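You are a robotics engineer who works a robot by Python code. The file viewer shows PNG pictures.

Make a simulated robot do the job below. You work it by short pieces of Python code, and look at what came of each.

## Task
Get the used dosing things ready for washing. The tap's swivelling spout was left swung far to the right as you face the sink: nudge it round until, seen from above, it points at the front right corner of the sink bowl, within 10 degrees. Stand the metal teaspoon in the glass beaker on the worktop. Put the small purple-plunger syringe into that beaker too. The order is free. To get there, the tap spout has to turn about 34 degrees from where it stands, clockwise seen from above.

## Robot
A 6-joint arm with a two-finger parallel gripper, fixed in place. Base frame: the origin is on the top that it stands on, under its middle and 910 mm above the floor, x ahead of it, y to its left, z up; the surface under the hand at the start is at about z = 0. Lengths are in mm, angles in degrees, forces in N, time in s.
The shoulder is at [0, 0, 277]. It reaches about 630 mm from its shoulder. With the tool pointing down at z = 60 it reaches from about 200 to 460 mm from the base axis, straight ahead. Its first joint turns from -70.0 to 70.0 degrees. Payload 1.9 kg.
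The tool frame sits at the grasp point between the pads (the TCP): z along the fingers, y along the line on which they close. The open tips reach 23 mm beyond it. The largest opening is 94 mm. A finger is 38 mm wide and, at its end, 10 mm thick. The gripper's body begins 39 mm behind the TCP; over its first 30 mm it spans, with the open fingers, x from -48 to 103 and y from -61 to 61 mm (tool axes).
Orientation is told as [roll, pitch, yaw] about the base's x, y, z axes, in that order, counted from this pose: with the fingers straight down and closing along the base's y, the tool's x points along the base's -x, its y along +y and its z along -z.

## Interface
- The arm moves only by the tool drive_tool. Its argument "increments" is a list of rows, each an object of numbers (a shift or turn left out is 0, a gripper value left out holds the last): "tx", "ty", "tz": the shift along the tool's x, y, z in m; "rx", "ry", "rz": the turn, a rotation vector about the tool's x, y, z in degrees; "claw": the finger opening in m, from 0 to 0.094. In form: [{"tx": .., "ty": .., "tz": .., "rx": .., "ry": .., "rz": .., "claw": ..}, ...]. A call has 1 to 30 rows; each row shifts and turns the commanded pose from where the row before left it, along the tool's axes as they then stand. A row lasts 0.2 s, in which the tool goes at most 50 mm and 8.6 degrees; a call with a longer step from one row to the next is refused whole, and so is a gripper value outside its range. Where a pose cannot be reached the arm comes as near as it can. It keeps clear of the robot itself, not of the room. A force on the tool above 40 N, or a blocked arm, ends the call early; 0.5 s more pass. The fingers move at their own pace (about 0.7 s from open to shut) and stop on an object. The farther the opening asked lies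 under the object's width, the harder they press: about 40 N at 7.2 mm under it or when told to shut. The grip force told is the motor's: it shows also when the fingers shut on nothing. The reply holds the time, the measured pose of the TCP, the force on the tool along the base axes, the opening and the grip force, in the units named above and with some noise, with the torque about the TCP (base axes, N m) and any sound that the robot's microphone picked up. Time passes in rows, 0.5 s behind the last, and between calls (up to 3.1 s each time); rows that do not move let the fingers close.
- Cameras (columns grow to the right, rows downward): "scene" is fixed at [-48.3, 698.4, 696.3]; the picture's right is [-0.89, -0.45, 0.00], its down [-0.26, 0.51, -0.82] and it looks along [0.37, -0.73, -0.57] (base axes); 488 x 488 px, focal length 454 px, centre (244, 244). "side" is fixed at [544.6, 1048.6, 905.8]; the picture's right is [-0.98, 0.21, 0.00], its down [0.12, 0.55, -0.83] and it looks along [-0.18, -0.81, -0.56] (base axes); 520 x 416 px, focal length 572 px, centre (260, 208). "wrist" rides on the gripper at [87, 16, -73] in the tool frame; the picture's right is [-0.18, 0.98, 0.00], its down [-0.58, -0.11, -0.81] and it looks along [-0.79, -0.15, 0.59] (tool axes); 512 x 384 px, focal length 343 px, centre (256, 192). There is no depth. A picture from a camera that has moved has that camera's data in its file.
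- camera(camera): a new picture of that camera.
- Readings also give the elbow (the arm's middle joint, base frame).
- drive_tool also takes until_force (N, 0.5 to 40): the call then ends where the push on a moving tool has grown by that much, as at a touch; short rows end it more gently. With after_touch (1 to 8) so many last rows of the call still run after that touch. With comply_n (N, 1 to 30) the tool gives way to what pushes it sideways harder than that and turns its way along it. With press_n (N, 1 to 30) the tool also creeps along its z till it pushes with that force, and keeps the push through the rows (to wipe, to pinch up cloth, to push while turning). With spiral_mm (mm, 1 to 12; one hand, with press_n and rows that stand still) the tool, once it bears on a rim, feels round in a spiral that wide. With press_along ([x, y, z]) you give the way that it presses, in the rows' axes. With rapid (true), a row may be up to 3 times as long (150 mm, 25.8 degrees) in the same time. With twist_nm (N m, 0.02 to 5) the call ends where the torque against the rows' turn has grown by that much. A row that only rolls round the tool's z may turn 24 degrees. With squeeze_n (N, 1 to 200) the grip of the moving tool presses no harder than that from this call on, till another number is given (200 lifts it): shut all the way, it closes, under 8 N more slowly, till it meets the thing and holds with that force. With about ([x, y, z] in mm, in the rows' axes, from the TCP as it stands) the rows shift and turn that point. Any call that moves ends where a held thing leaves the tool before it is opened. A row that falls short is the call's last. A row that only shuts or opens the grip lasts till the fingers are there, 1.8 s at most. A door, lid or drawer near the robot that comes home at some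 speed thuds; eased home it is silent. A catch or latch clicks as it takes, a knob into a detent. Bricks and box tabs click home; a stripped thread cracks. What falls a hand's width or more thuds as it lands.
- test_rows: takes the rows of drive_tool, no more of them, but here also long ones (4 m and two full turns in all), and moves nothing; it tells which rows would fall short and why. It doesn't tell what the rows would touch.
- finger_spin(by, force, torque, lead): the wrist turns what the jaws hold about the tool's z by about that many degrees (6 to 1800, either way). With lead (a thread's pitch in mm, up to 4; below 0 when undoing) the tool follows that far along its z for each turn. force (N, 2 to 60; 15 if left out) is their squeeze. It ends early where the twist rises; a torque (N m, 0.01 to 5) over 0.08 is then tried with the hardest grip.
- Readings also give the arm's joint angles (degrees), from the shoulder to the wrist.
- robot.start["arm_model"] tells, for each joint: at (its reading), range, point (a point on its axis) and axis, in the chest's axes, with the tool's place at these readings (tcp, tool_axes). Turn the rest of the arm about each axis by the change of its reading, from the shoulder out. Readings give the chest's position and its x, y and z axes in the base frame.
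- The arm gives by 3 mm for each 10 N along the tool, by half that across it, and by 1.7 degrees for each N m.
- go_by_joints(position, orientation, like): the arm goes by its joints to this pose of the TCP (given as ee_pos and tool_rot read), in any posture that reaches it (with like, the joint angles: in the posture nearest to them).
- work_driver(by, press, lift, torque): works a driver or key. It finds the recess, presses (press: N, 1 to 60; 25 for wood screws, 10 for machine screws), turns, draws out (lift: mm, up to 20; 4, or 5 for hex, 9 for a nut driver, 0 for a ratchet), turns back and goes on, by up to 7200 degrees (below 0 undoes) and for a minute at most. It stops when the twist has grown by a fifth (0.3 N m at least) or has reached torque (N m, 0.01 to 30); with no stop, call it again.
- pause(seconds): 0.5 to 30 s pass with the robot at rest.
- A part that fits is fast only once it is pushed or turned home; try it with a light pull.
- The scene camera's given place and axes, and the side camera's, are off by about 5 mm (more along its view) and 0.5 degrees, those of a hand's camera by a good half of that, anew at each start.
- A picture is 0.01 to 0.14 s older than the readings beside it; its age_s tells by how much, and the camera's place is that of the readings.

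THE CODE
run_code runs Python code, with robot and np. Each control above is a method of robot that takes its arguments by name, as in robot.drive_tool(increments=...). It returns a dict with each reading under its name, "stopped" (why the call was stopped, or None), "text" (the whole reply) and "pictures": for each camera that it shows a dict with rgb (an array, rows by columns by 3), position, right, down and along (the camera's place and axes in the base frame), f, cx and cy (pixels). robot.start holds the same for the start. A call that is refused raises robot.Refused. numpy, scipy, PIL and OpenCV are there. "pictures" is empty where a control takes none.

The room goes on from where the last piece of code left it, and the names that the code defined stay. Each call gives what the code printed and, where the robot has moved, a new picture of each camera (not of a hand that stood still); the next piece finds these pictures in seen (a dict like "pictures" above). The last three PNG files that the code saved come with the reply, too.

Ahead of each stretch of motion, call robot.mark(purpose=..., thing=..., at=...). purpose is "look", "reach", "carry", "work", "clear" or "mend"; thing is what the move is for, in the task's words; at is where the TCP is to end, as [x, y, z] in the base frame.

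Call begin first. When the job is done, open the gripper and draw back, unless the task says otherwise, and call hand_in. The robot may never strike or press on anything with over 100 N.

Request:
begin()

```text
The code runs in /workdir/runs/start0.
time: 0.0
ee_pos: [271.7, -53.7, 400.3]
tool_rot: [0.0, 0.1, 0.0]
wrist_force: [0.1, -0.3, -0.3]
torque: [-0.02, -0.01, -0.02]
finger_gap: 93.8
grip_force: 0.0
joint angles: [11.2, 11.9, 0.0, 72.6, -39.4, 117.4, -50.6]
elbow: [76.5, -14.5, 523.7]
chest position: [-0.4, 0.1, 277.3]
chest axes: [[1.0, 0.0002, 0.0], [-0.0002, 1.0, 0.0], [0.0, 0.0, 1.0]]
at 0 s; pictures: scene, wrist, side
```

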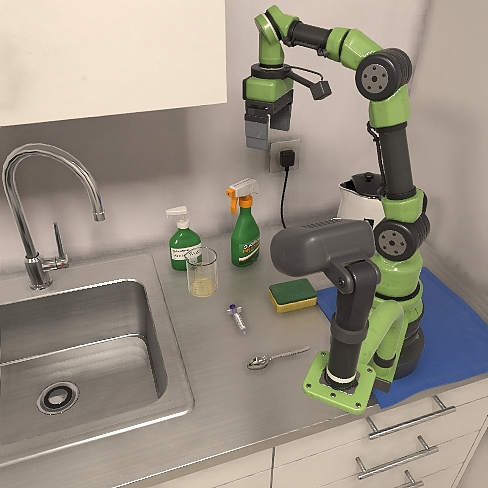

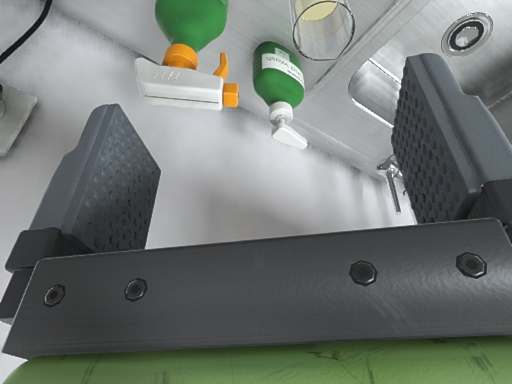

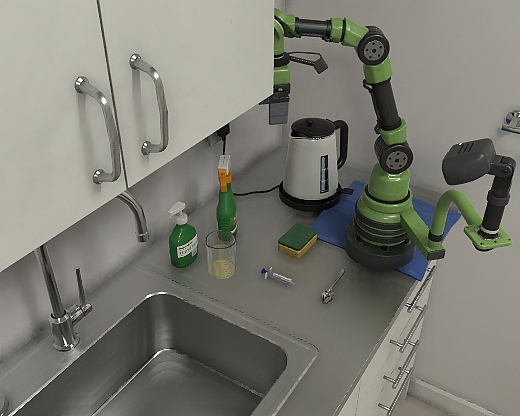

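```python
from PIL import Image
import json
s=robot.start
print({k:v for k,v in s.items() if k not in('pictures',)})
for k,p in s['pictures'].items():
    print(k,{a:b for a,b in p.items() if a!='rgb'})
def up(p,name,box=None,k=3):
    im=Image.fromarray(np.array(p['rgb']).astype(np.uint8))
    if box: im=im.crop(box)
    im=im.resize((im.width*k,im.height*k),Image.BICUBIC); im.save(name)
up(s['pictures']['scene'],'a.png');up(s['pictures']['side'],'b.png');up(s['pictures']['wrist'],'c.png')
```

```text
{'stopped': None, 'text': 'time: 0.0\nee_pos: [271.7, -53.7, 400.3]\ntool_rot: [0.0, 0.1, 0.0]\nwrist_force: [0.1, -0.3, -0.3]\ntorque: [-0.02, -0.01, -0.02]\nfinger_gap: 93.8\ngrip_force: 0.0\njoint angles: [11.2, 11.9, 0.0, 72.6, -39.4, 117.4, -50.6]\nelbow: [76.5, -14.5, 523.7]\nchest position: [-0.4, 0.1, 277.3]\nchest axes: [[1.0, 0.0002, 0.0], [-0.0002, 1.0, 0.0], [0.0, 0.0, 1.0]]', 'time': 0.0, 'ee_pos': [271.7, -53.7, 400.3], 'tool_rot': [0.0, 0.1, 0.0], 'wrist_force': [0.1, -0.3, -0.3], 'torque': [-0.02, -0.01, -0.02], 'finger_gap': 93.8, 'grip_force': 0.0, 'joint angles': [11.2, 11.9, 0.0, 72.6, -39.4, 117.4, -50.6], 'elbow': [76.5, -14.5, 523.7], 'chest position': [-0.4, 0.1, 277.3], 'chest axes': [[1.0, 0.0002, 0.0], [-0.0002, 1.0, 0.0], [0.0, 0.0, 1.0]], 'arm_model': {'at': [11.23, 11.93, 0.0, 72.61, -39.42, 117.39, -50.65], 'range': [[-68.0, 68.0], [-84.0, 118.0], [0.0, 0.0], [2.0, 147.0], [-164.0, 164.0], [-164.0, 164.0], [-172.0, 172.0]], 'point': [[0.0, 0.0, -107.0], [0.0, 0.0, 0.0], [15.7, -3.1, 75.6], [75.6, -15.0, 247.0], [136.6, -27.1, 277.4], [271.0, -53.8, 290.5], [271.0, -53.8, 230.5]], 'axis': [[0.0, 0.0, -1.0], [0.1947, 0.9809, 0.0], [0.0, 0.0, 0.0], [0.1947, 0.9809, 0.0], [0.9764, -0.1938, 0.0951], [0.6699, 0.549, -0.4999], [0.0003, 0.0002, -1.0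]], 'slides': [False, False, False, False, False, False, False], 'tcp': [271.0, -53.7, 123.5], 'tool_axes': [[-1.0, 0.0003, -0.0003], [0.0003, 1.0, 0.0002], [0.0003, 0.0002, -1.0]]}}
scene {'position': array([-48.3, 698.4, 696.3]), 'right': array([-0.8921, -0.4518,  0.    ]), 'down': array([-0.2564,  0.5062, -0.8234]), 'along': array([ 0.372 , -0.7346, -0.5674]), 'f': 454.3, 'cx': 244.0, 'cy': 244.0, 'age_s': 0.02}
wrist {'position': array([185.2, -37.8, 474.1]), 'right': array([ 1.838e-01,  9.830e-01, -7.000e-04]), 'down': array([ 0.5817, -0.1082,  0.8062]), 'along': array([ 0.7924, -0.1486, -0.5916]), 'f': 342.6, 'cx': 256.0, 'cy': 192.0, 'age_s': 0.037}
side {'position': array([ 544.6, 1048.6,  905.8]), 'right': array([-0.9769,  0.2138,  0.    ]), 'down': array([ 0.1206,  0.5512, -0.8256]), 'along': array([-0.1765, -0.8065, -0.5643]), 'f': 571.5, 'cx': 260.0, 'cy': 208.0, 'age_s': 0.034}
at 0 s; pictures: a.png, b.png, c.png
```

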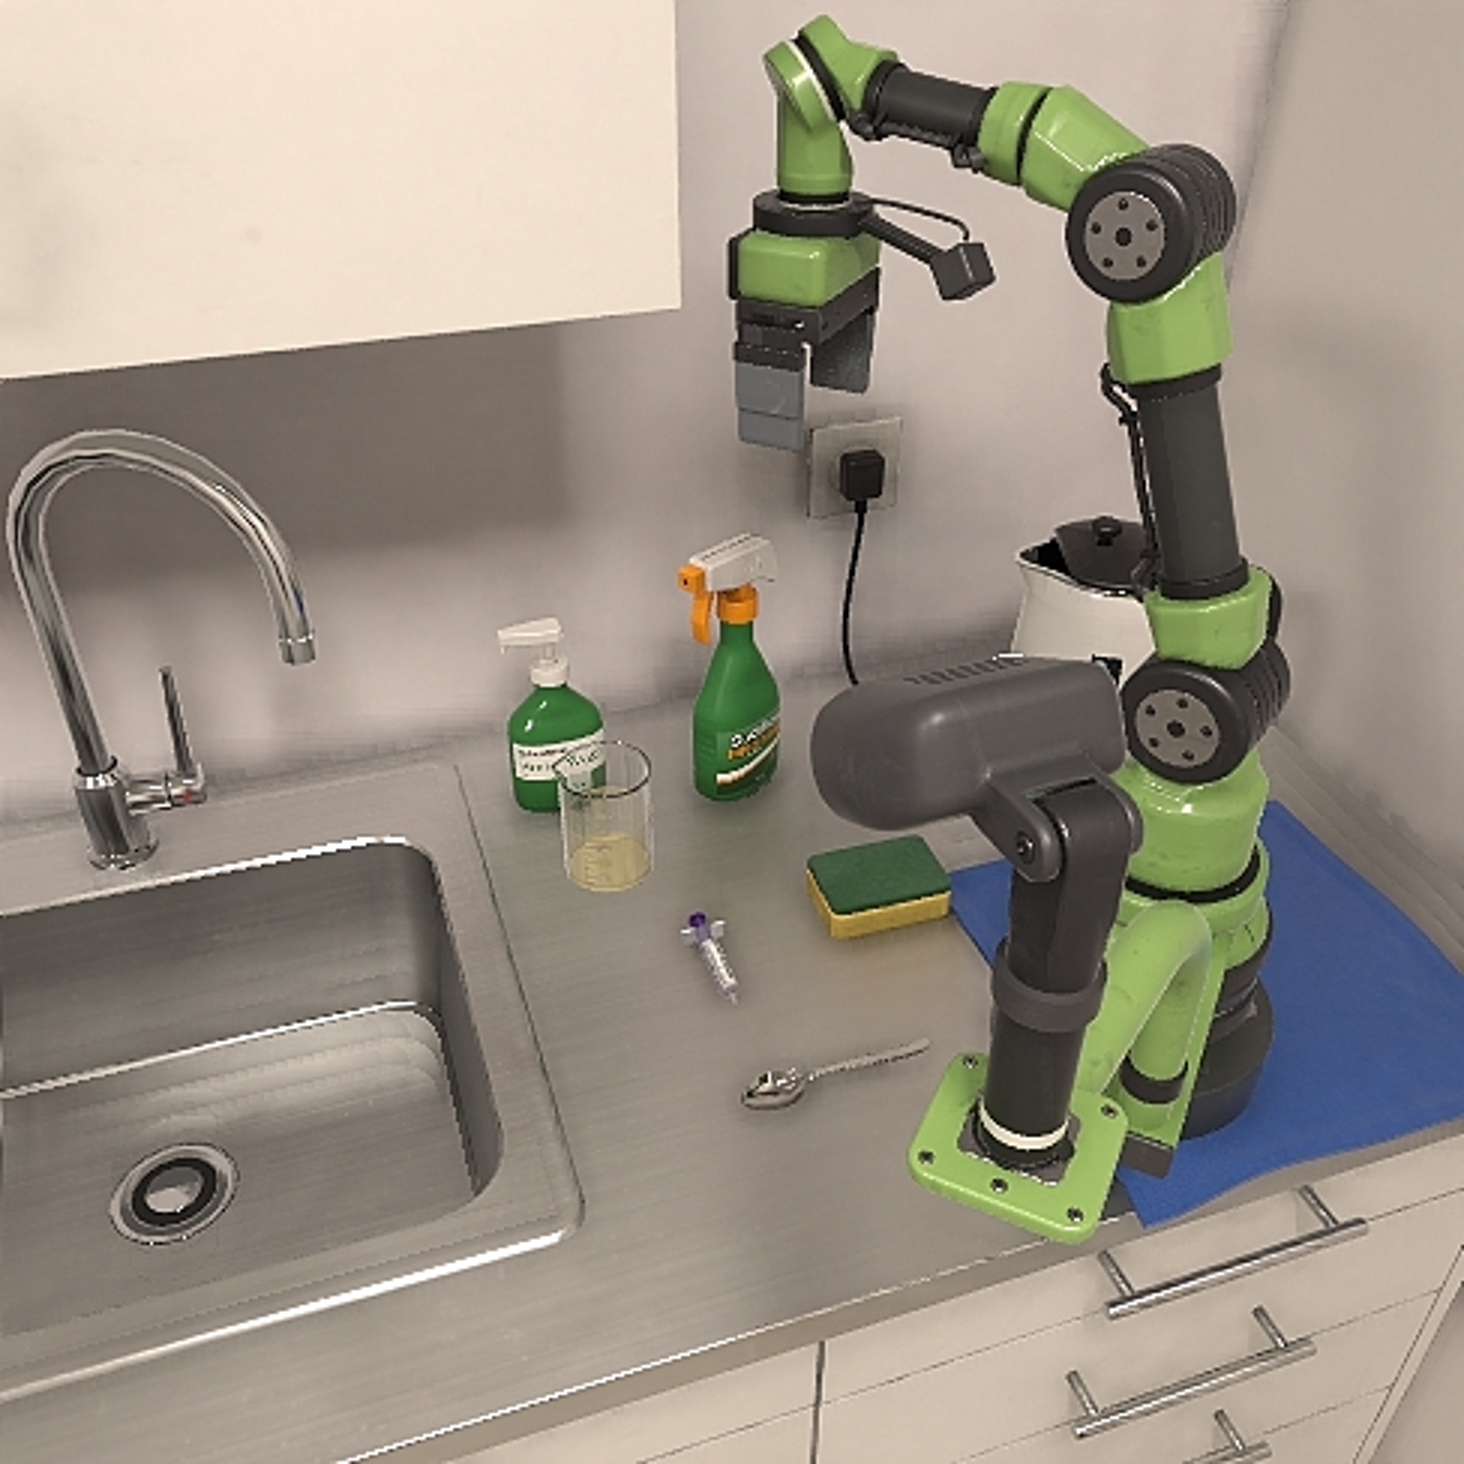

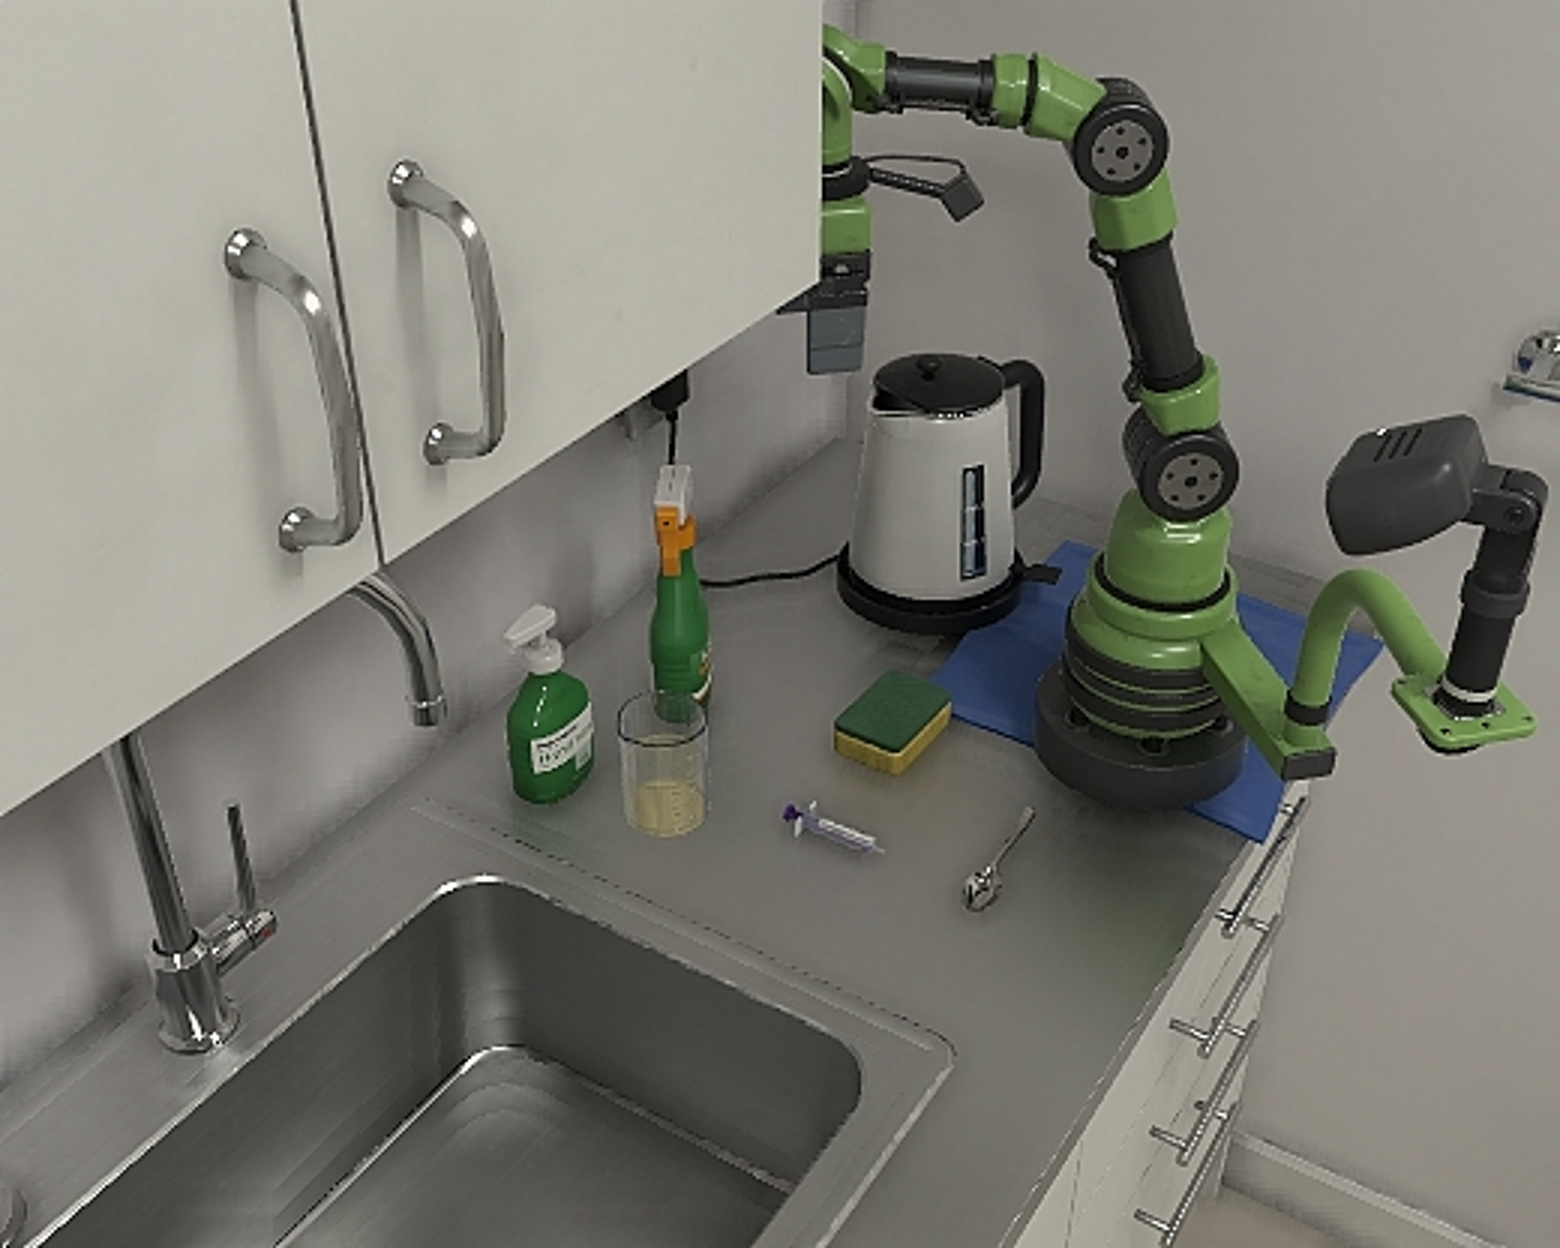

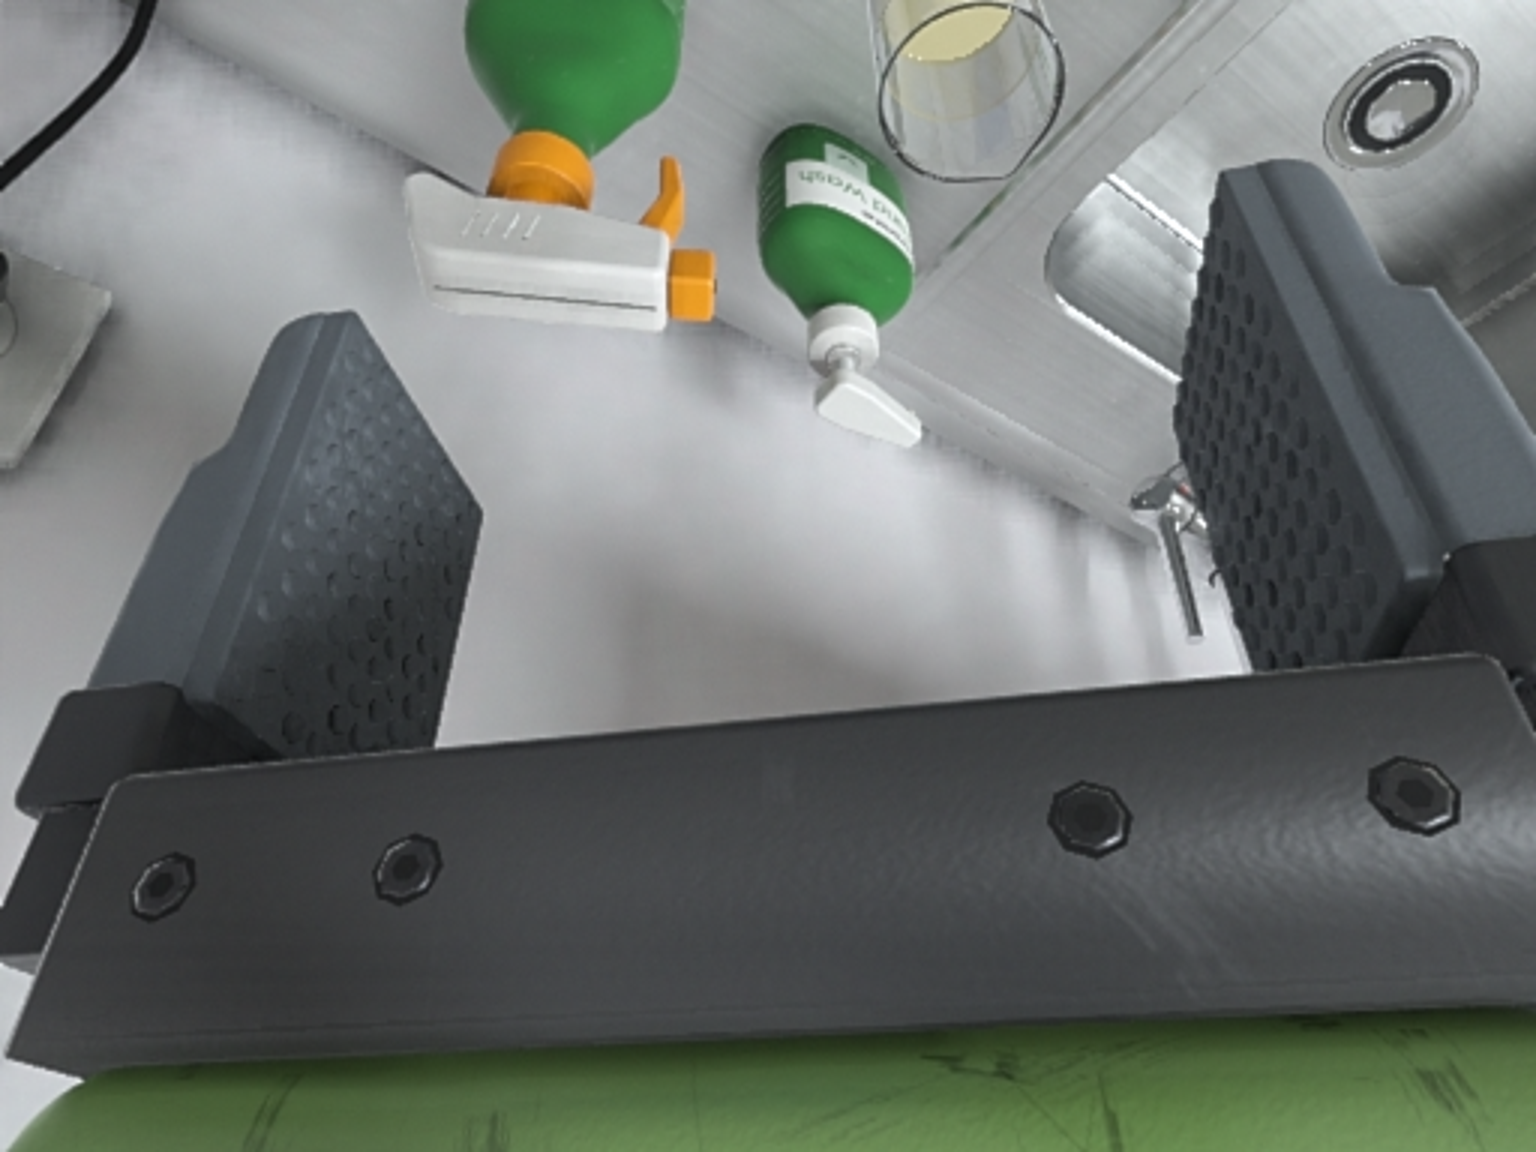

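```python
np.set_printoptions(precision=1,suppress=True,linewidth=150)
def grab(cam,n=6):
    ps=[robot.camera(camera=cam)['pictures'][cam] for i in range(n)]
    p=dict(ps[-1]); p['rgb']=np.mean([q['rgb'].astype(float) for q in ps],0)
    for k in('position','right','down','along'): p[k]=np.mean([q[k] for q in ps],0)
    return p
P0={c:grab(c) for c in('scene','side','wrist')}
def ray(p,u,v):
    d=p['along']+p['right']*(u-p['cx'])/p['f']+p['down']*(v-p['cy'])/p['f']
    return np.array(p['position']),d/np.linalg.norm(d)
def onz(p,u,v,z=0):
    o,d=ray(p,u,v); return o+d*(z-o[2])/d[2]
def proj(p,X):
    X=np.array(X,float)-p['position']; w=X@p['along']
    return np.stack([p['cx']+p['f']*(X@p['right'])/w,p['cy']+p['f']*(X@p['down'])/w],-1)
def tri(obs):
    A=np.zeros((3,3));b=np.zeros(3);R=[]
    for p,u,v in obs:
        o,d=ray(p,u,v);M=np.eye(3)-np.outer(d,d);A+=M;b+=M@o;R.append((o,M))
    X=np.linalg.solve(A,b)
    return X,np.array([np.linalg.norm(M@(X-o)) for o,M in R])
sc,sd,wr=P0['scene'],P0['side'],P0['wrist']
pts={'spout tip':((298,658),(428,720)),'tapbase':((123,853),(198,1030)),'lever top':((167,668),(233,805)),'beaker bottom':((610,862),(666,808)),'beaker top':((603,768),(663,718)),
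'syr plunger':((697,920),(790,813)),'syr tip':((736,1003),(885,852)),'spoon handle':((929,1044),(1031,808)),'spoon bowl tip':((742,1099),(973,910)),
'cab corner':((680,307),(820,283)),'rim corner':((578,1225),(953,1048)),'spray nozzle':((686,580),(666,523)),'soap':((548,668),(543,655)),'plate screw':((926,1157),(1409,693)),'finger':((770,447),(834,372))}
for k,(a,b) in pts.items():
    print(k,*tri([(sc,a[0]/3,a[1]/3),(sd,b[0]/3,b[1]/3)]), onz(sc,a[0]/3,a[1]/3), onz(sd,b[0]/3,b[1]/3))
up(sc,'a.png',(170,230,330,390),8);up(sd,'b.png',(195,215,365,325),8)
```

```text
spout tip [579.5 117.7 208.9] [2.7 2.7] [ 844.2 -125.1    0. ] [ 590.3 -167.3   -0. ]
tapbase [760.5 168.6   7. ] [4. 4.] [764.7 168.1   0. ] [763.6 156.2   0. ]
lever top [712.6 121.1 163.9] [1.5 1.5] [944.5 -53.7   0. ] [750.3 -86.7   0. ]
beaker bottom [409.    6.    8.1] [3. 3.] [412.4   2.2   0. ] [407.8  -7.9   0. ]
beaker top [408.3   8.2 100.5] [2.7 2.7] [ 483.1 -103.5    0. ] [ 391.2 -126.6    0. ]
syr plunger [314.4  38.2  12.4] [3.1 3.1] [319.3  30.5   0. ] [311.1  19.5  -0. ]
syr tip [252.2  97.6  10.5] [3.8 3.8] [254.9  93.4   0. ] [248.6  81.    0. ]
spoon handle [122.   66.6   4.5] [4.4 4.4] [121.5  68.3   0. ] [119.3  55.2   0. ]
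spoon bowl tip [207.7 178.2  17.6] [2.3 2.3] [213.2 167.6   0. ] [200.9 157.7   0. ]
cab corner [303.4  64.4 472.4] [1.1 1.1] [ 1041.1 -1263.4     0. ] [   39.1 -1014.2     0. ]
rim corner [257.1 294.5   6.1] [4.2 4.2] [257.5 295.7   0. ] [255.5 284.1   0. ]
spray nozzle [386.7 -86.  217.7] [2. 2.] [ 582.3 -437.5    0. ] [ 336.2 -450.1    0. ]
soap [492.1 -50.  132.2] [2.7 2.7] [ 616.1 -220.     0. ] [ 483.2 -243.2    0. ]
plate screw [ 33.3 387.1 323.8] [17.7 17.7] [ 91.2 156.8   0. ] [-258.9  -21.5    0. ]
finger [277.5   3.5 377.3] [2.6 2.6] [ 657.7 -804.5    0. ] [  84.5 -752.5    0. ]
at 0 s; pictures: a.png, b.png
```

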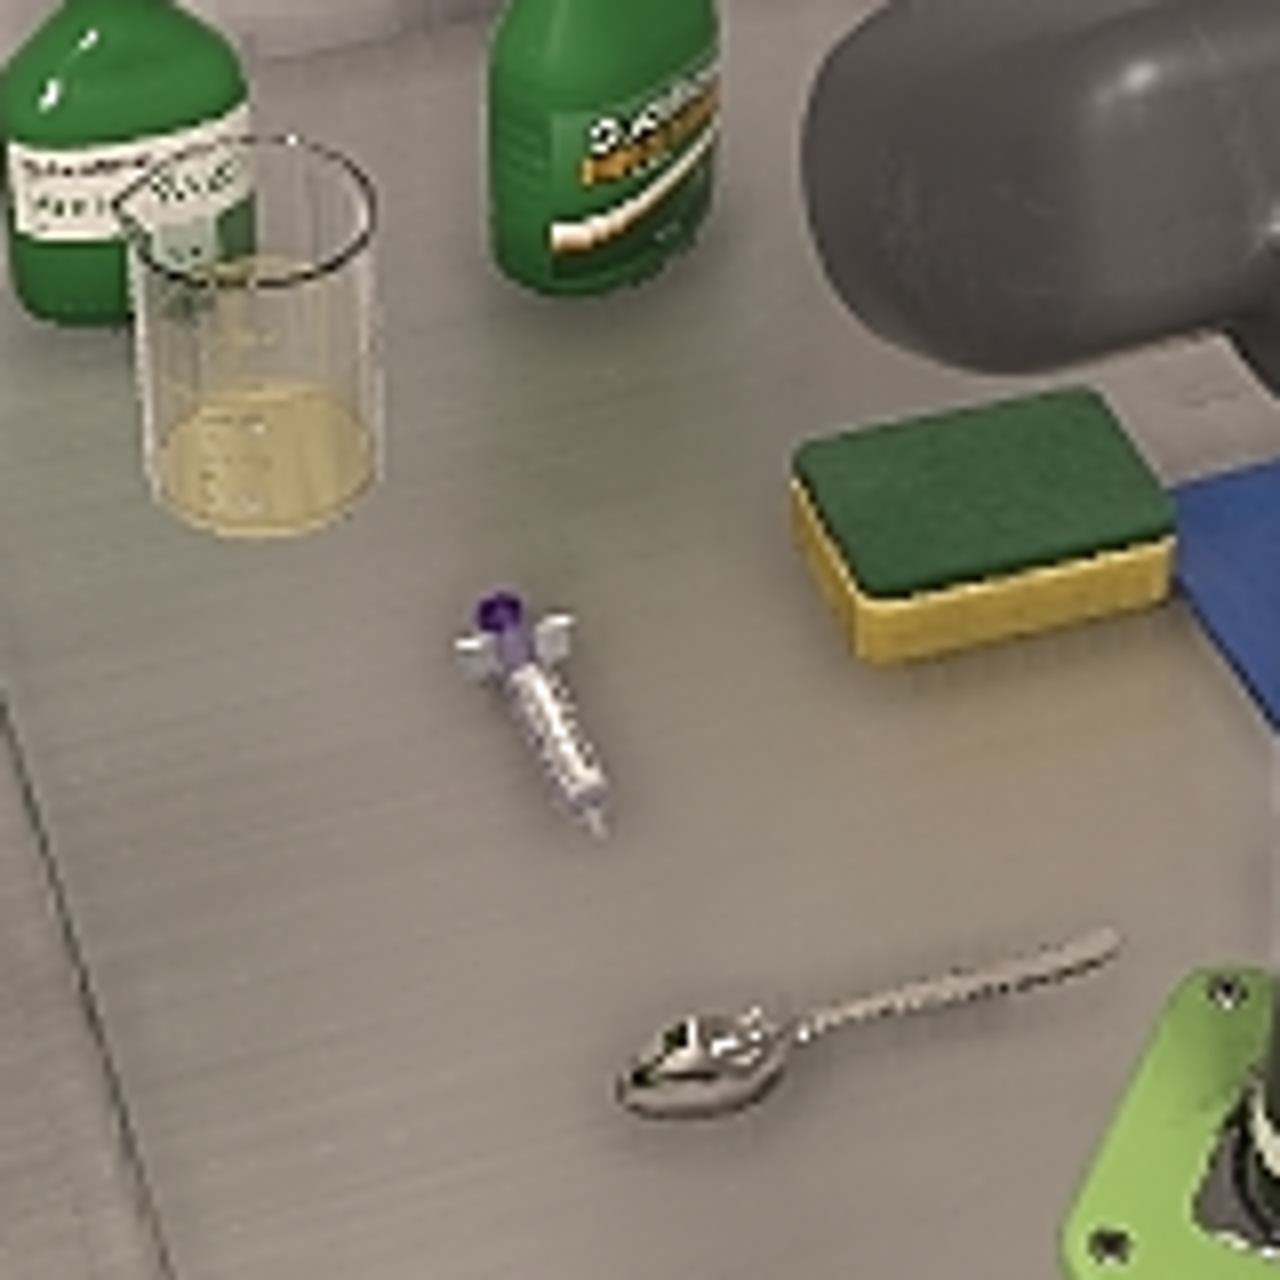

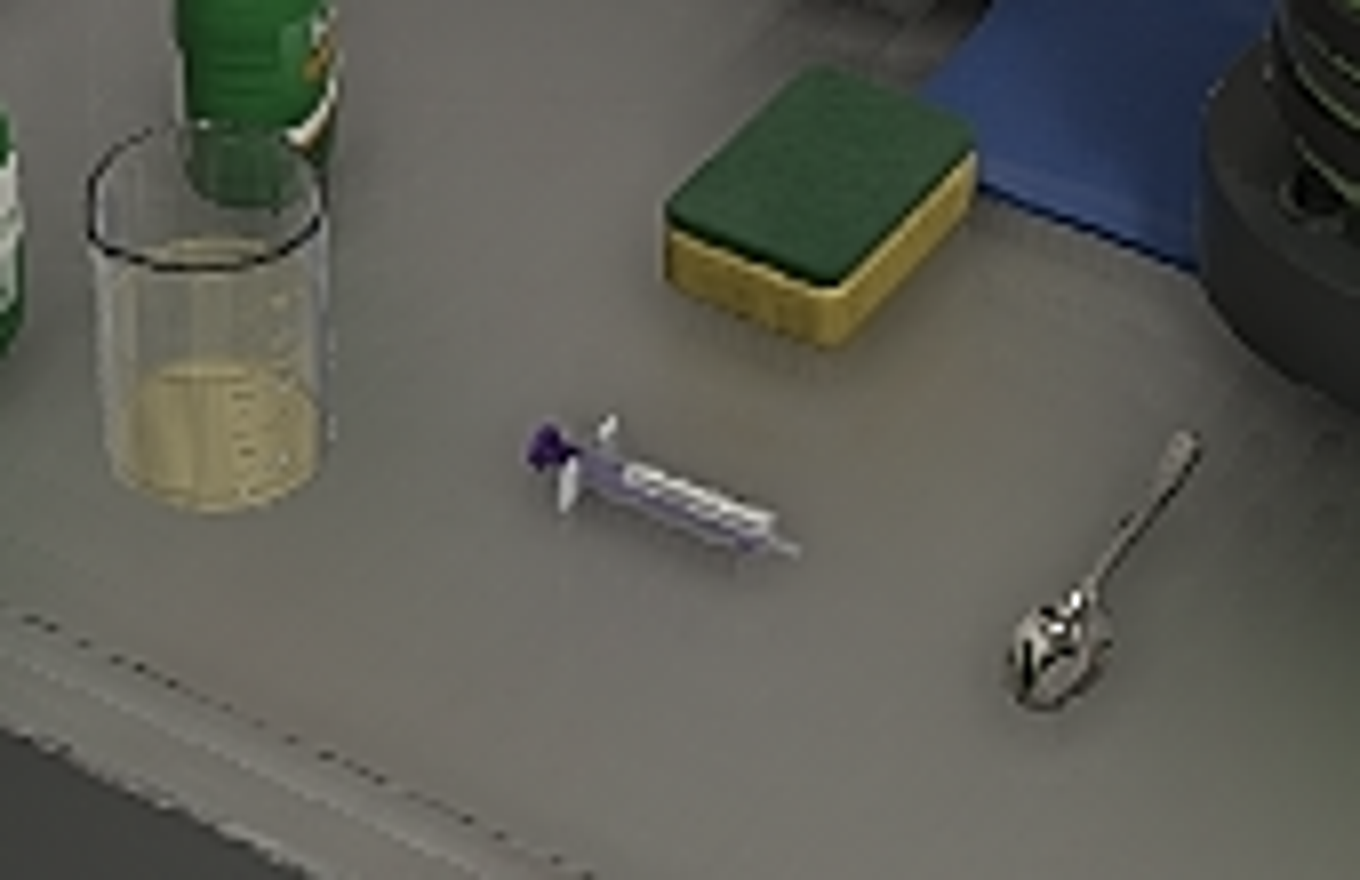

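```python
from scipy.spatial.transform import Rotation as Rot, Slerp
from scipy.optimize import least_squares
am=s['arm_model']; CH=np.array([0,0,277.])
AX=np.array(am['axis']);PT=np.array(am['point'])+CH;Q0=np.array(am['at']);RG=np.array(am['range'])
R0=np.diag([-1.,1,-1])
def fkall(q):
    R=np.eye(3);t=np.zeros(3);out=[]
    for i in range(7):
        if i!=2:
            Ri=Rot.from_rotvec(AX[i]/np.linalg.norm(AX[i])*np.radians(q[i]-Q0[i])).as_matrix()
            t=t+R@(PT[i]-Ri@PT[i]);R=R@Ri
        out.append((R,t))
    return out
def fk(q):
    R,t=fkall(q)[-1]; return R@(np.array(am['tcp'])+CH)+t, R@np.array(am['tool_axes']).T
def RPY(r): return Rot.from_euler('xyz',r,degrees=True).as_matrix()@R0
def toRPY(R): return Rot.from_matrix(R@R0.T).as_euler('xyz',degrees=True)
idx=[0,1,3,4,5,6]
def ik(p,R,q0):
    def f(x):
        q=np.zeros(7);q[idx]=x;pp,RR=fk(q)
        return np.r_[pp-p,Rot.from_matrix(RR@R.T).as_rotvec()*200]
    x0=np.clip(np.array(q0,float)[idx],RG[idx,0]+.01,RG[idx,1]-.01)
    r=least_squares(f,x0,bounds=(RG[idx,0],RG[idx,1]),max_nfev=60)
    q=np.zeros(7);q[idx]=r.x;return q,np.linalg.norm(r.fun)
def ikall(p,R):
    sol=[]
    for a in(-120,0,120):
        for b in(-100,100):
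            for c in(-110,0,110):
                q,e=ik(np.array(p,float),R,[-np.degrees(np.arctan2(p[1],p[0])),50,0,100,a,b,c])
                if e<.5 and not any(np.abs(q-x).max()<2 for x in sol): sol.append(q)
    return sol
print('counter edge',onz(sc,350/3,1462/3),onz(sc,1040/3,1245/3),onz(sd,1003/3,1245/3),onz(sd,1238/3,850/3))
print('sink front',onz(sc,0,1397/3,3),onz(sc,560/3,1238/3,3))
print('wall',onz(sc,0,805/3),onz(sc,660/3,705/3),onz(sd,420/3,765/3),onz(sd,835/3,435/3))
print('cab edge',onz(sc,0,378/3,472),onz(sd,0,815/3,472),onz(sd,381/3,565/3,472))
pts={'head front':((830,790),(1345,510)),'head pivot':((1024,846),(1519,513)),'plate screw':((926,1157),(1462,738)),'plate screw2':((969,1061),(1409,693)),'kettle knob':((1106,525),(928,365)),'shoulder':((1175,728),(1190,481)),'elbow':((1123,236),(1122,152)),'sponge':((878,872),(893,710)),'spray neck':((737,603),(678,533)),'spray top rear':((760,535),(678,466)),'soap nozzle':((500,633),(510,638)),'wcam':((963,270),(962,196))}
for k,(a,b) in pts.items():
    print(k,*tri([(sc,a[0]/3,a[1]/3),(sd,b[0]/3,b[1]/3)]))
for nm,o in {'beaker top':[(sc,603,768),(sd,663,718),(wr,971,91)],'lever':[(sc,167,668),(sd,233,805),(wr,1195,638)],'nozzle':[(sc,686,580),(sd,666,523),(wr,716,287)],'soap nozzle':[(sc,500,633),(sd,510,638),(wr,916,438)]}.items():
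    print(nm,*tri([(p,u/3,v/3) for p,u,v in o]))
print(tri([(sc,174/3,1193/3),(wr,1401/3,103/3)]))
for p,r in [((150,103,24),(0,0,52)),((150,103,24),(0,0,-128)),((140,90,24),(0,0,-128)),((285,66,24),(0,0,-44)),((285,66,24),(0,0,136))]:
    print(p,r,ikall(p,RPY(r)))
up(sc,'a.png',(230,0,350,160),8);up(wr,'b.png',(280,0,370,70),12);up(sd,'c.png',(250,0,350,135),8)
```

```text
counter edge [286.4 465.8   0. ] [ 10.3 185.6   0. ] [271.9 441.1   0. ] [-22.7 138.    0. ]
sink front [471.1 523.2   3. ] [260.9 309.6   3. ]
wall [905.2 169.1   0. ] [ 487.7 -212.3    0. ] [ 599.8 -106.3    0. ] [ 121.4 -598.1    0. ]
cab edge [534.  302.9 472. ] [730.6 491.8 472. ] [582.4 340.1 472. ]
head front [ 85.9 357.8 436.3] [11.9 11.9]
head pivot [ 13.3 393.1 454.8] [3.7 3.7]
plate screw [ 25.6 411.4 328.6] [0.8 0.8]
plate screw2 [ 27.5 360.5 322.6] [0.6 0.6]
kettle knob [ 123.1 -267.3  240.8] [1. 1.]
shoulder [ 13.6  37.7 277.2] [3.1 3.1]
elbow [ 87.9  14.7 523.5] [1.7 1.7]
sponge [206.9 -48.4  33.7] [2.6 2.6]
spray neck [ 370.1 -137.2  176.6] [1.6 1.6]
spray top rear [ 364.  -164.3  224. ] [1. 1.]
soap nozzle [516.6 -25.7 169.4] [1.9 1.9]
wcam [180.3 -33.1 483.5] [1.7 1.7]
beaker top [407.6   1.1  93.9] [5.2 3.6 5. ]
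lever [716.8 113.  156.9] [4.7 3.2 2.8]
nozzle [386.2 -91.1 213.9] [3.4 2.6 3.2]
soap nozzle [517.9 -33.2 163.5] [4.2 2.9 3. ]
(array([ 621.5,  307.1, -179.5]), array([2.9, 2.9]))
(150, 103, 24) (0, 0, 52) [array([-34.5,  59.1,   0. , 142.4,   6.3, -24.9, -11.2])]
(150, 103, 24) (0, 0, -128) [array([-34.5,  59.1,   0. , 142.4,   6.3, -24.9, 168.8])]
(140, 90, 24) (0, 0, -128) [array([-32.8,  60.5,   0. , 146.4,   7.9, -31.2, 168.7])]
(285, 66, 24) (0, 0, -44) [array([-13. ,  59.6,   0. , 110.7,  -2.8,  11.2,  54.2])]
(285, 66, 24) (0, 0, 136) [array([ -13.1,   59.6,    0. ,  110.7,   -2.8,   11.2, -125.7])]
at 0 s; pictures: a.png, b.png, c.png
```

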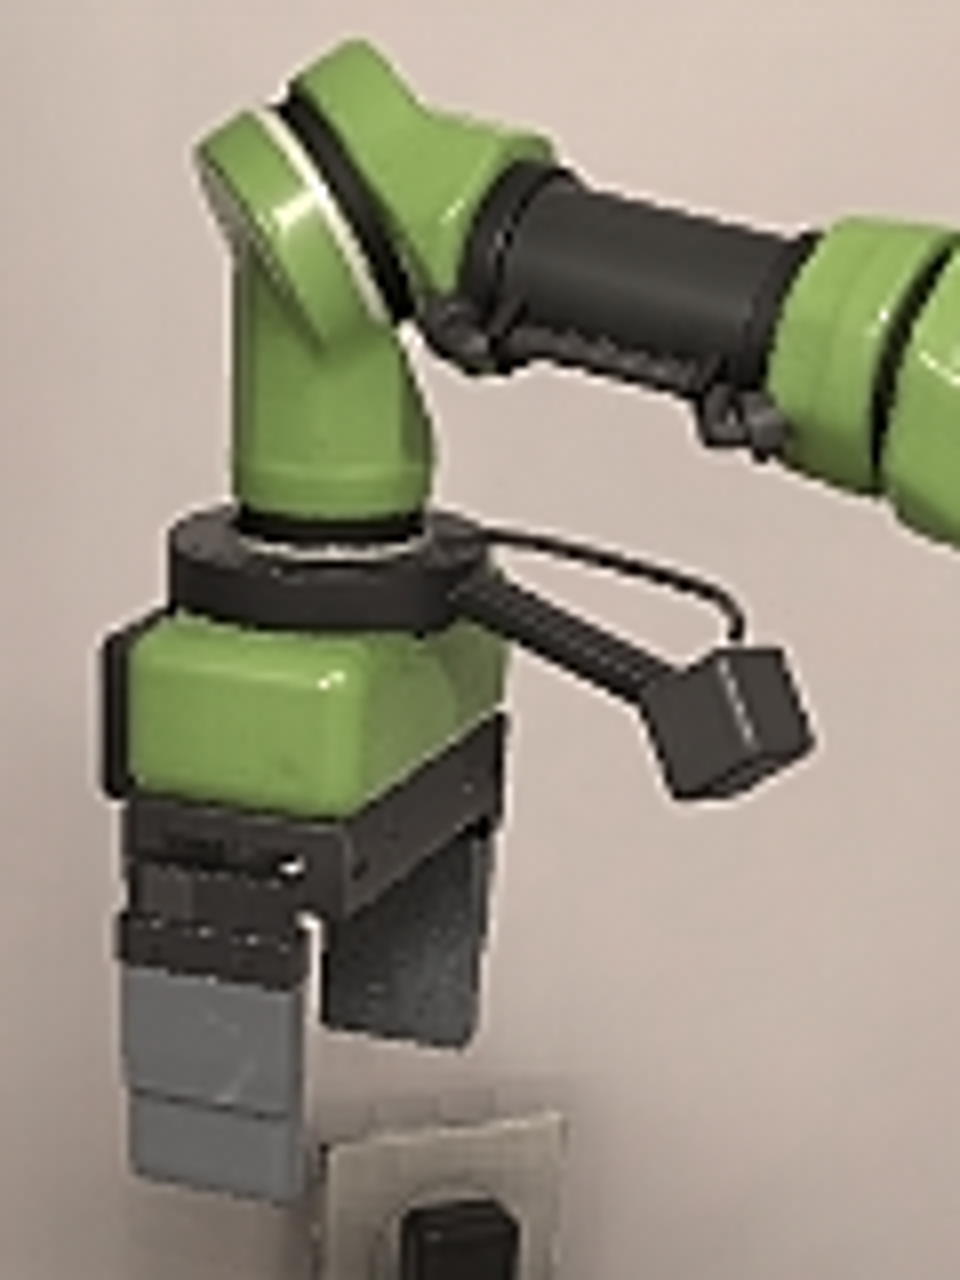

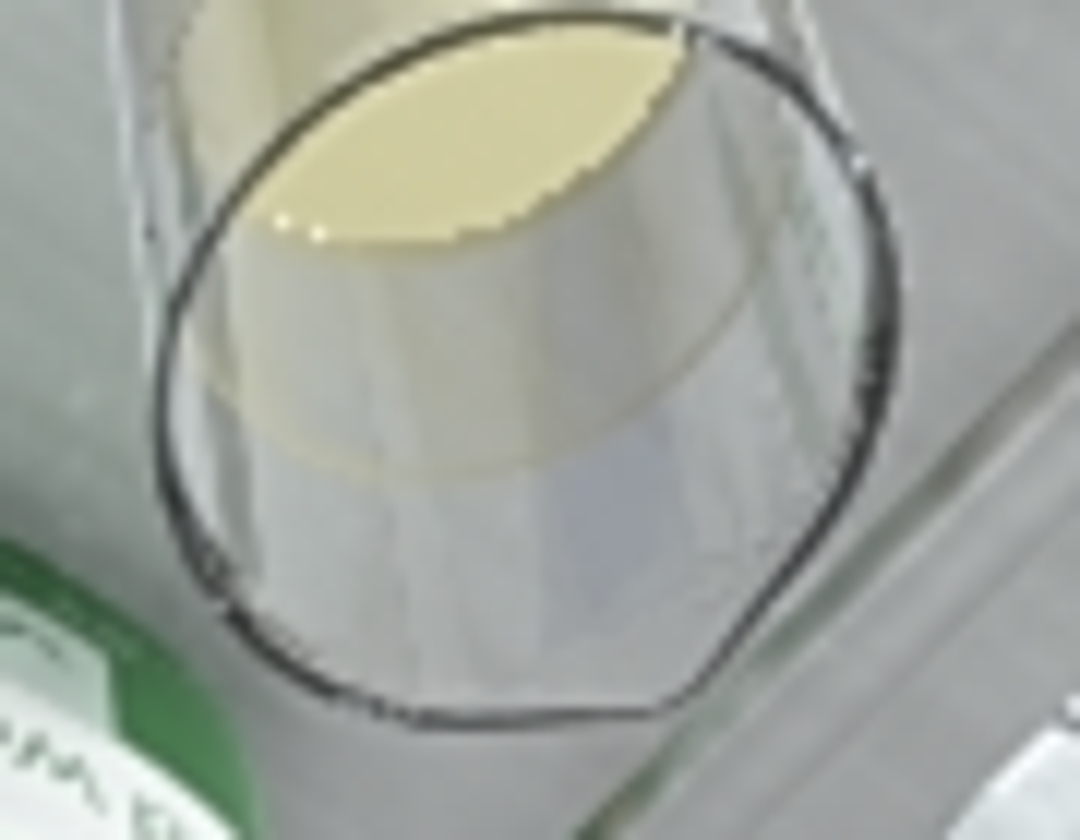

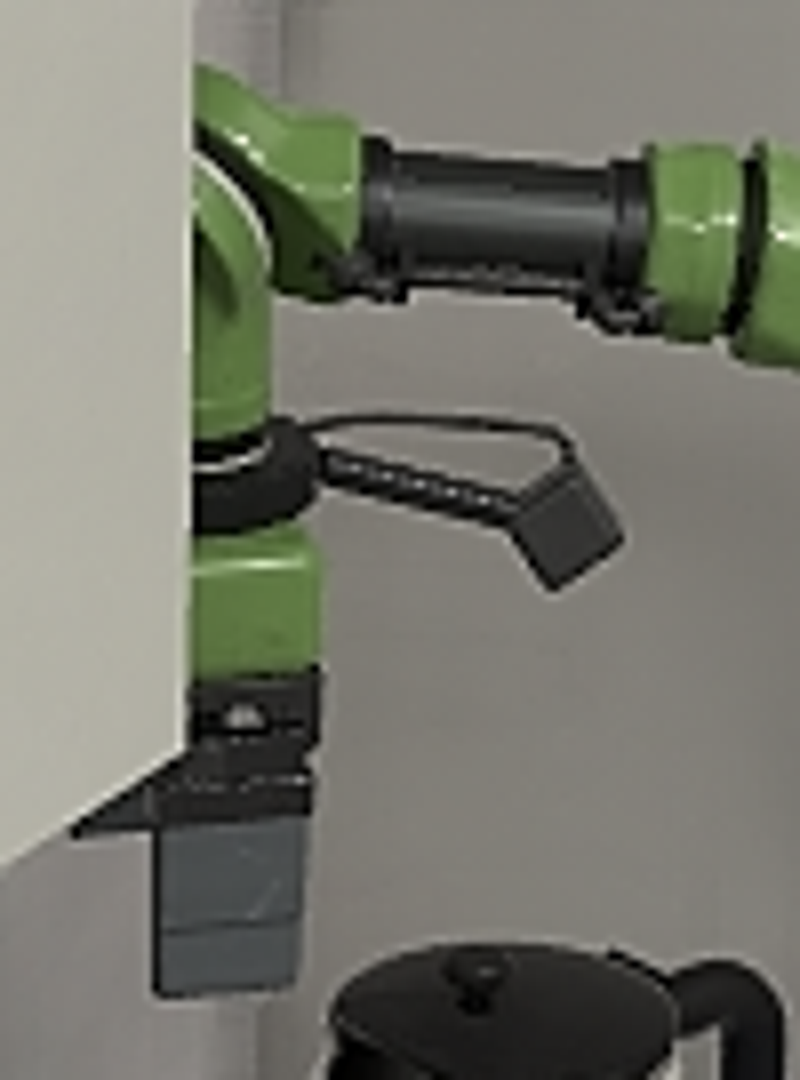

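```python
from scipy.interpolate import make_interp_spline, PchipInterpolator
cmd=[np.array(s['ee_pos']),RPY([0,0,0])]
def torows(poses,start=None,claw=None):
    p,R=start or cmd; rows=[]
    for i,(p1,R1) in enumerate(poses):
        t=R.T@(p1-p)/1000; r=Rot.from_matrix(R.T@R1).as_rotvec(degrees=True)
        row=dict(zip(('tx','ty','tz','rx','ry','rz'),map(float,np.r_[t,r])))
        if claw is not None: row['claw']=float(claw[i] if np.ndim(claw) else claw)/1000
        rows.append(row);p,R=p1,R1
    return rows
def ease(n,a=.25):
    t=(np.arange(n)+.5)/n; v=np.minimum(1,np.minimum(t,1-t)/a+.15); return np.cumsum(v)/v.sum()
def sample(fn,vm=35,wm=7.5,a=.25):
    ts=np.linspace(0,1,301);ps=[fn(t) for t in ts]
    d=[max(np.linalg.norm(ps[i+1][0]-ps[i][0])/vm,np.degrees(Rot.from_matrix(ps[i][1].T@ps[i+1][1]).magnitude())/wm,1e-9) for i in range(300)]
    c=np.r_[0,np.cumsum(d)];n=max(1,int(c[-1]))
    while np.diff(np.r_[0,ease(n,a)]).max()*c[-1]>1:n+=1
    return [fn(t) for t in np.clip(np.interp(ease(n,a)*c[-1],c,ts),0,1)]
def bez(P,t):
    P=[np.array(x,float) for x in P]
    while len(P)>1:P=[(1-t)*a+t*b for a,b in zip(P,P[1:])]
    return P[0]
def slerp(Ra,Rb,t): return Ra@Rot.from_rotvec(Rot.from_matrix(Ra.T@Rb).as_rotvec()*t).as_matrix()
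def path(ctrl,R1,start=None,**k):
    p,R=start or cmd
    return sample(lambda t:(bez([p]+list(ctrl),t),slerp(R,R1,t)),**k)
def qpath(poses,q):
    out=[]
    for p,R in poses:
        q,e=ik(p,R,q);out.append(np.r_[p,q,e])
    return np.array(out)
Rs=RPY([0,0,52])
A=path([(200,90,260),(155,109,65)],Rs)
print(qpath(A,Q0))
print(robot.test_rows(increments=torows(A))['text'])
for g in[(152,105,24),(148,100,24),(144,95,24),(140,90,24)]:
    B=path([g],Rs,start=A[-1],vm=15)
    print(g,robot.test_rows(increments=torows(A+B))['text'])
def Rplace(phi,down): # hand on the side phi, camera up, tool pointing 'down' deg under level
    return Rot.from_euler('z',phi,degrees=True).as_matrix()@Rot.from_euler('y',90-down,degrees=True).as_matrix()@R0
for phi in(125,135,150,165,180):
    print(phi,Rplace(phi,25)[:,2],Rplace(phi,25)[:,0],ikall((408,3,118),Rplace(phi,25)))
```

```text
[[268.3 -46.9 393.6   9.9  10.6   0.   76.4 -37.5 113.8 -48.7   0. ]
 [261.6 -33.7 379.9   7.4   8.2   0.   83.5 -34.1 107.1 -45.2   0. ]
 [251.6 -14.9 358.8   3.4   5.4   0.   93.  -29.9  98.  -40.8   0. ]
 [240.2   5.6 333.1  -1.3   3.3   0.  102.8 -25.8  88.  -36.4   0. ]
 [229.1  24.6 306.3  -6.1   2.5   0.  111.5 -22.   78.  -32.3   0. ]
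 [218.2  41.9 278.2 -10.9   3.1   0.  119.2 -18.5  67.7 -28.6   0. ]
 [207.6  57.5 249.  -15.5   5.1   0.  126.2 -15.1  56.9 -25.3   0. ]
 [197.4  71.2 218.8 -19.8   8.8   0.  132.2 -11.8  45.3 -22.2   0. ]
 [187.6  82.9 187.6 -23.8  14.2   0.  137.2  -8.5  33.1 -19.5   0. ]
 [178.2  92.7 155.6 -27.5  21.3   0.  141.   -5.2  20.4 -17.2   0. ]
 [169.3 100.4 122.9 -30.6  29.9   0.  143.5  -1.9   7.6 -15.3   0. ]
 [162.  105.4  94.2 -33.   38.1   0.  144.5   0.8  -3.  -14.3   0. ]
 [157.3 108.   74.9 -34.4  43.9   0.  144.4   2.4  -9.7 -13.8   0. ]
 [155.  109.   65.  -35.1  46.9   0.  144.2   3.2 -12.8 -13.7   0. ]]
every row is in reach
(152, 105, 24) would fall short: row 15, 16, 17, 18 (row 15: the arm would meet the robot's body; short by 7.0 mm and 0.0 degrees; no clear posture reaches the last pose from here; it does with the tool turned by [-15.0, -2.0, 0.0] degrees about the base axes)
(148, 100, 24) would fall short: row 15, 16, 17, 18 (row 15: the arm would meet the robot's body; short by 9.0 mm and 0.0 degrees; no clear posture reaches the last pose from here; it does with the tool turned by [-12.0, 9.0, 0.0] degrees about the base axes)
(144, 95, 24) would fall short: row 15, 16, 17, 18 (row 15: the arm would meet the robot's body; short by 9.0 mm and 0.0 degrees; no clear posture reaches the last pose from here; it does with the tool turned by [-12.0, 9.0, 0.0] degrees about the base axes)
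(140, 90, 24) would fall short: row 15, 16, 17, 18 (row 15: the arm would meet the robot's body; short by 10.0 mm and 0.0 degrees; no clear posture reaches the last pose from here; it does with the tool turned by [-12.0, 9.0, 0.0] degrees about the base axes)
125 [ 0.5 -0.7 -0.4] [ 0.2 -0.3  0.9] [array([ -21.6,   64.7,    0. ,   92.1, -112. ,   72.8,  -46. ])]
135 [ 0.6 -0.6 -0.4] [ 0.3 -0.3  0.9] [array([ -20.1,   62.2,    0. ,  101.2, -125.7,   69.4,  -36.7])]
150 [ 0.8 -0.5 -0.4] [ 0.4 -0.2  0.9] [array([ -15.9,   59.8,    0. ,  112. ,   68.3,  -69.9, -167.6]), array([ -15.9,   59.8,    0. ,  112. , -150.2,   69.9,  -26.1])]
165 [ 0.9 -0.2 -0.4] [ 0.4 -0.1  0.9] [array([  -9.2,   58.7,    0. ,  119. ,   45.3,  -74.1, -160.4])]
180 [ 0.9 -0.  -0.4] [ 0.4 -0.   0.9] [array([  -0.7,   58.5,    0. ,  121.5,   22.3,  -76.7, -158.4]), array([ -0.7,  58.5,   0. , 121.5, 159.1,  76.7, -21.6])]
at 0 s; pictures: scene, wrist, side
```

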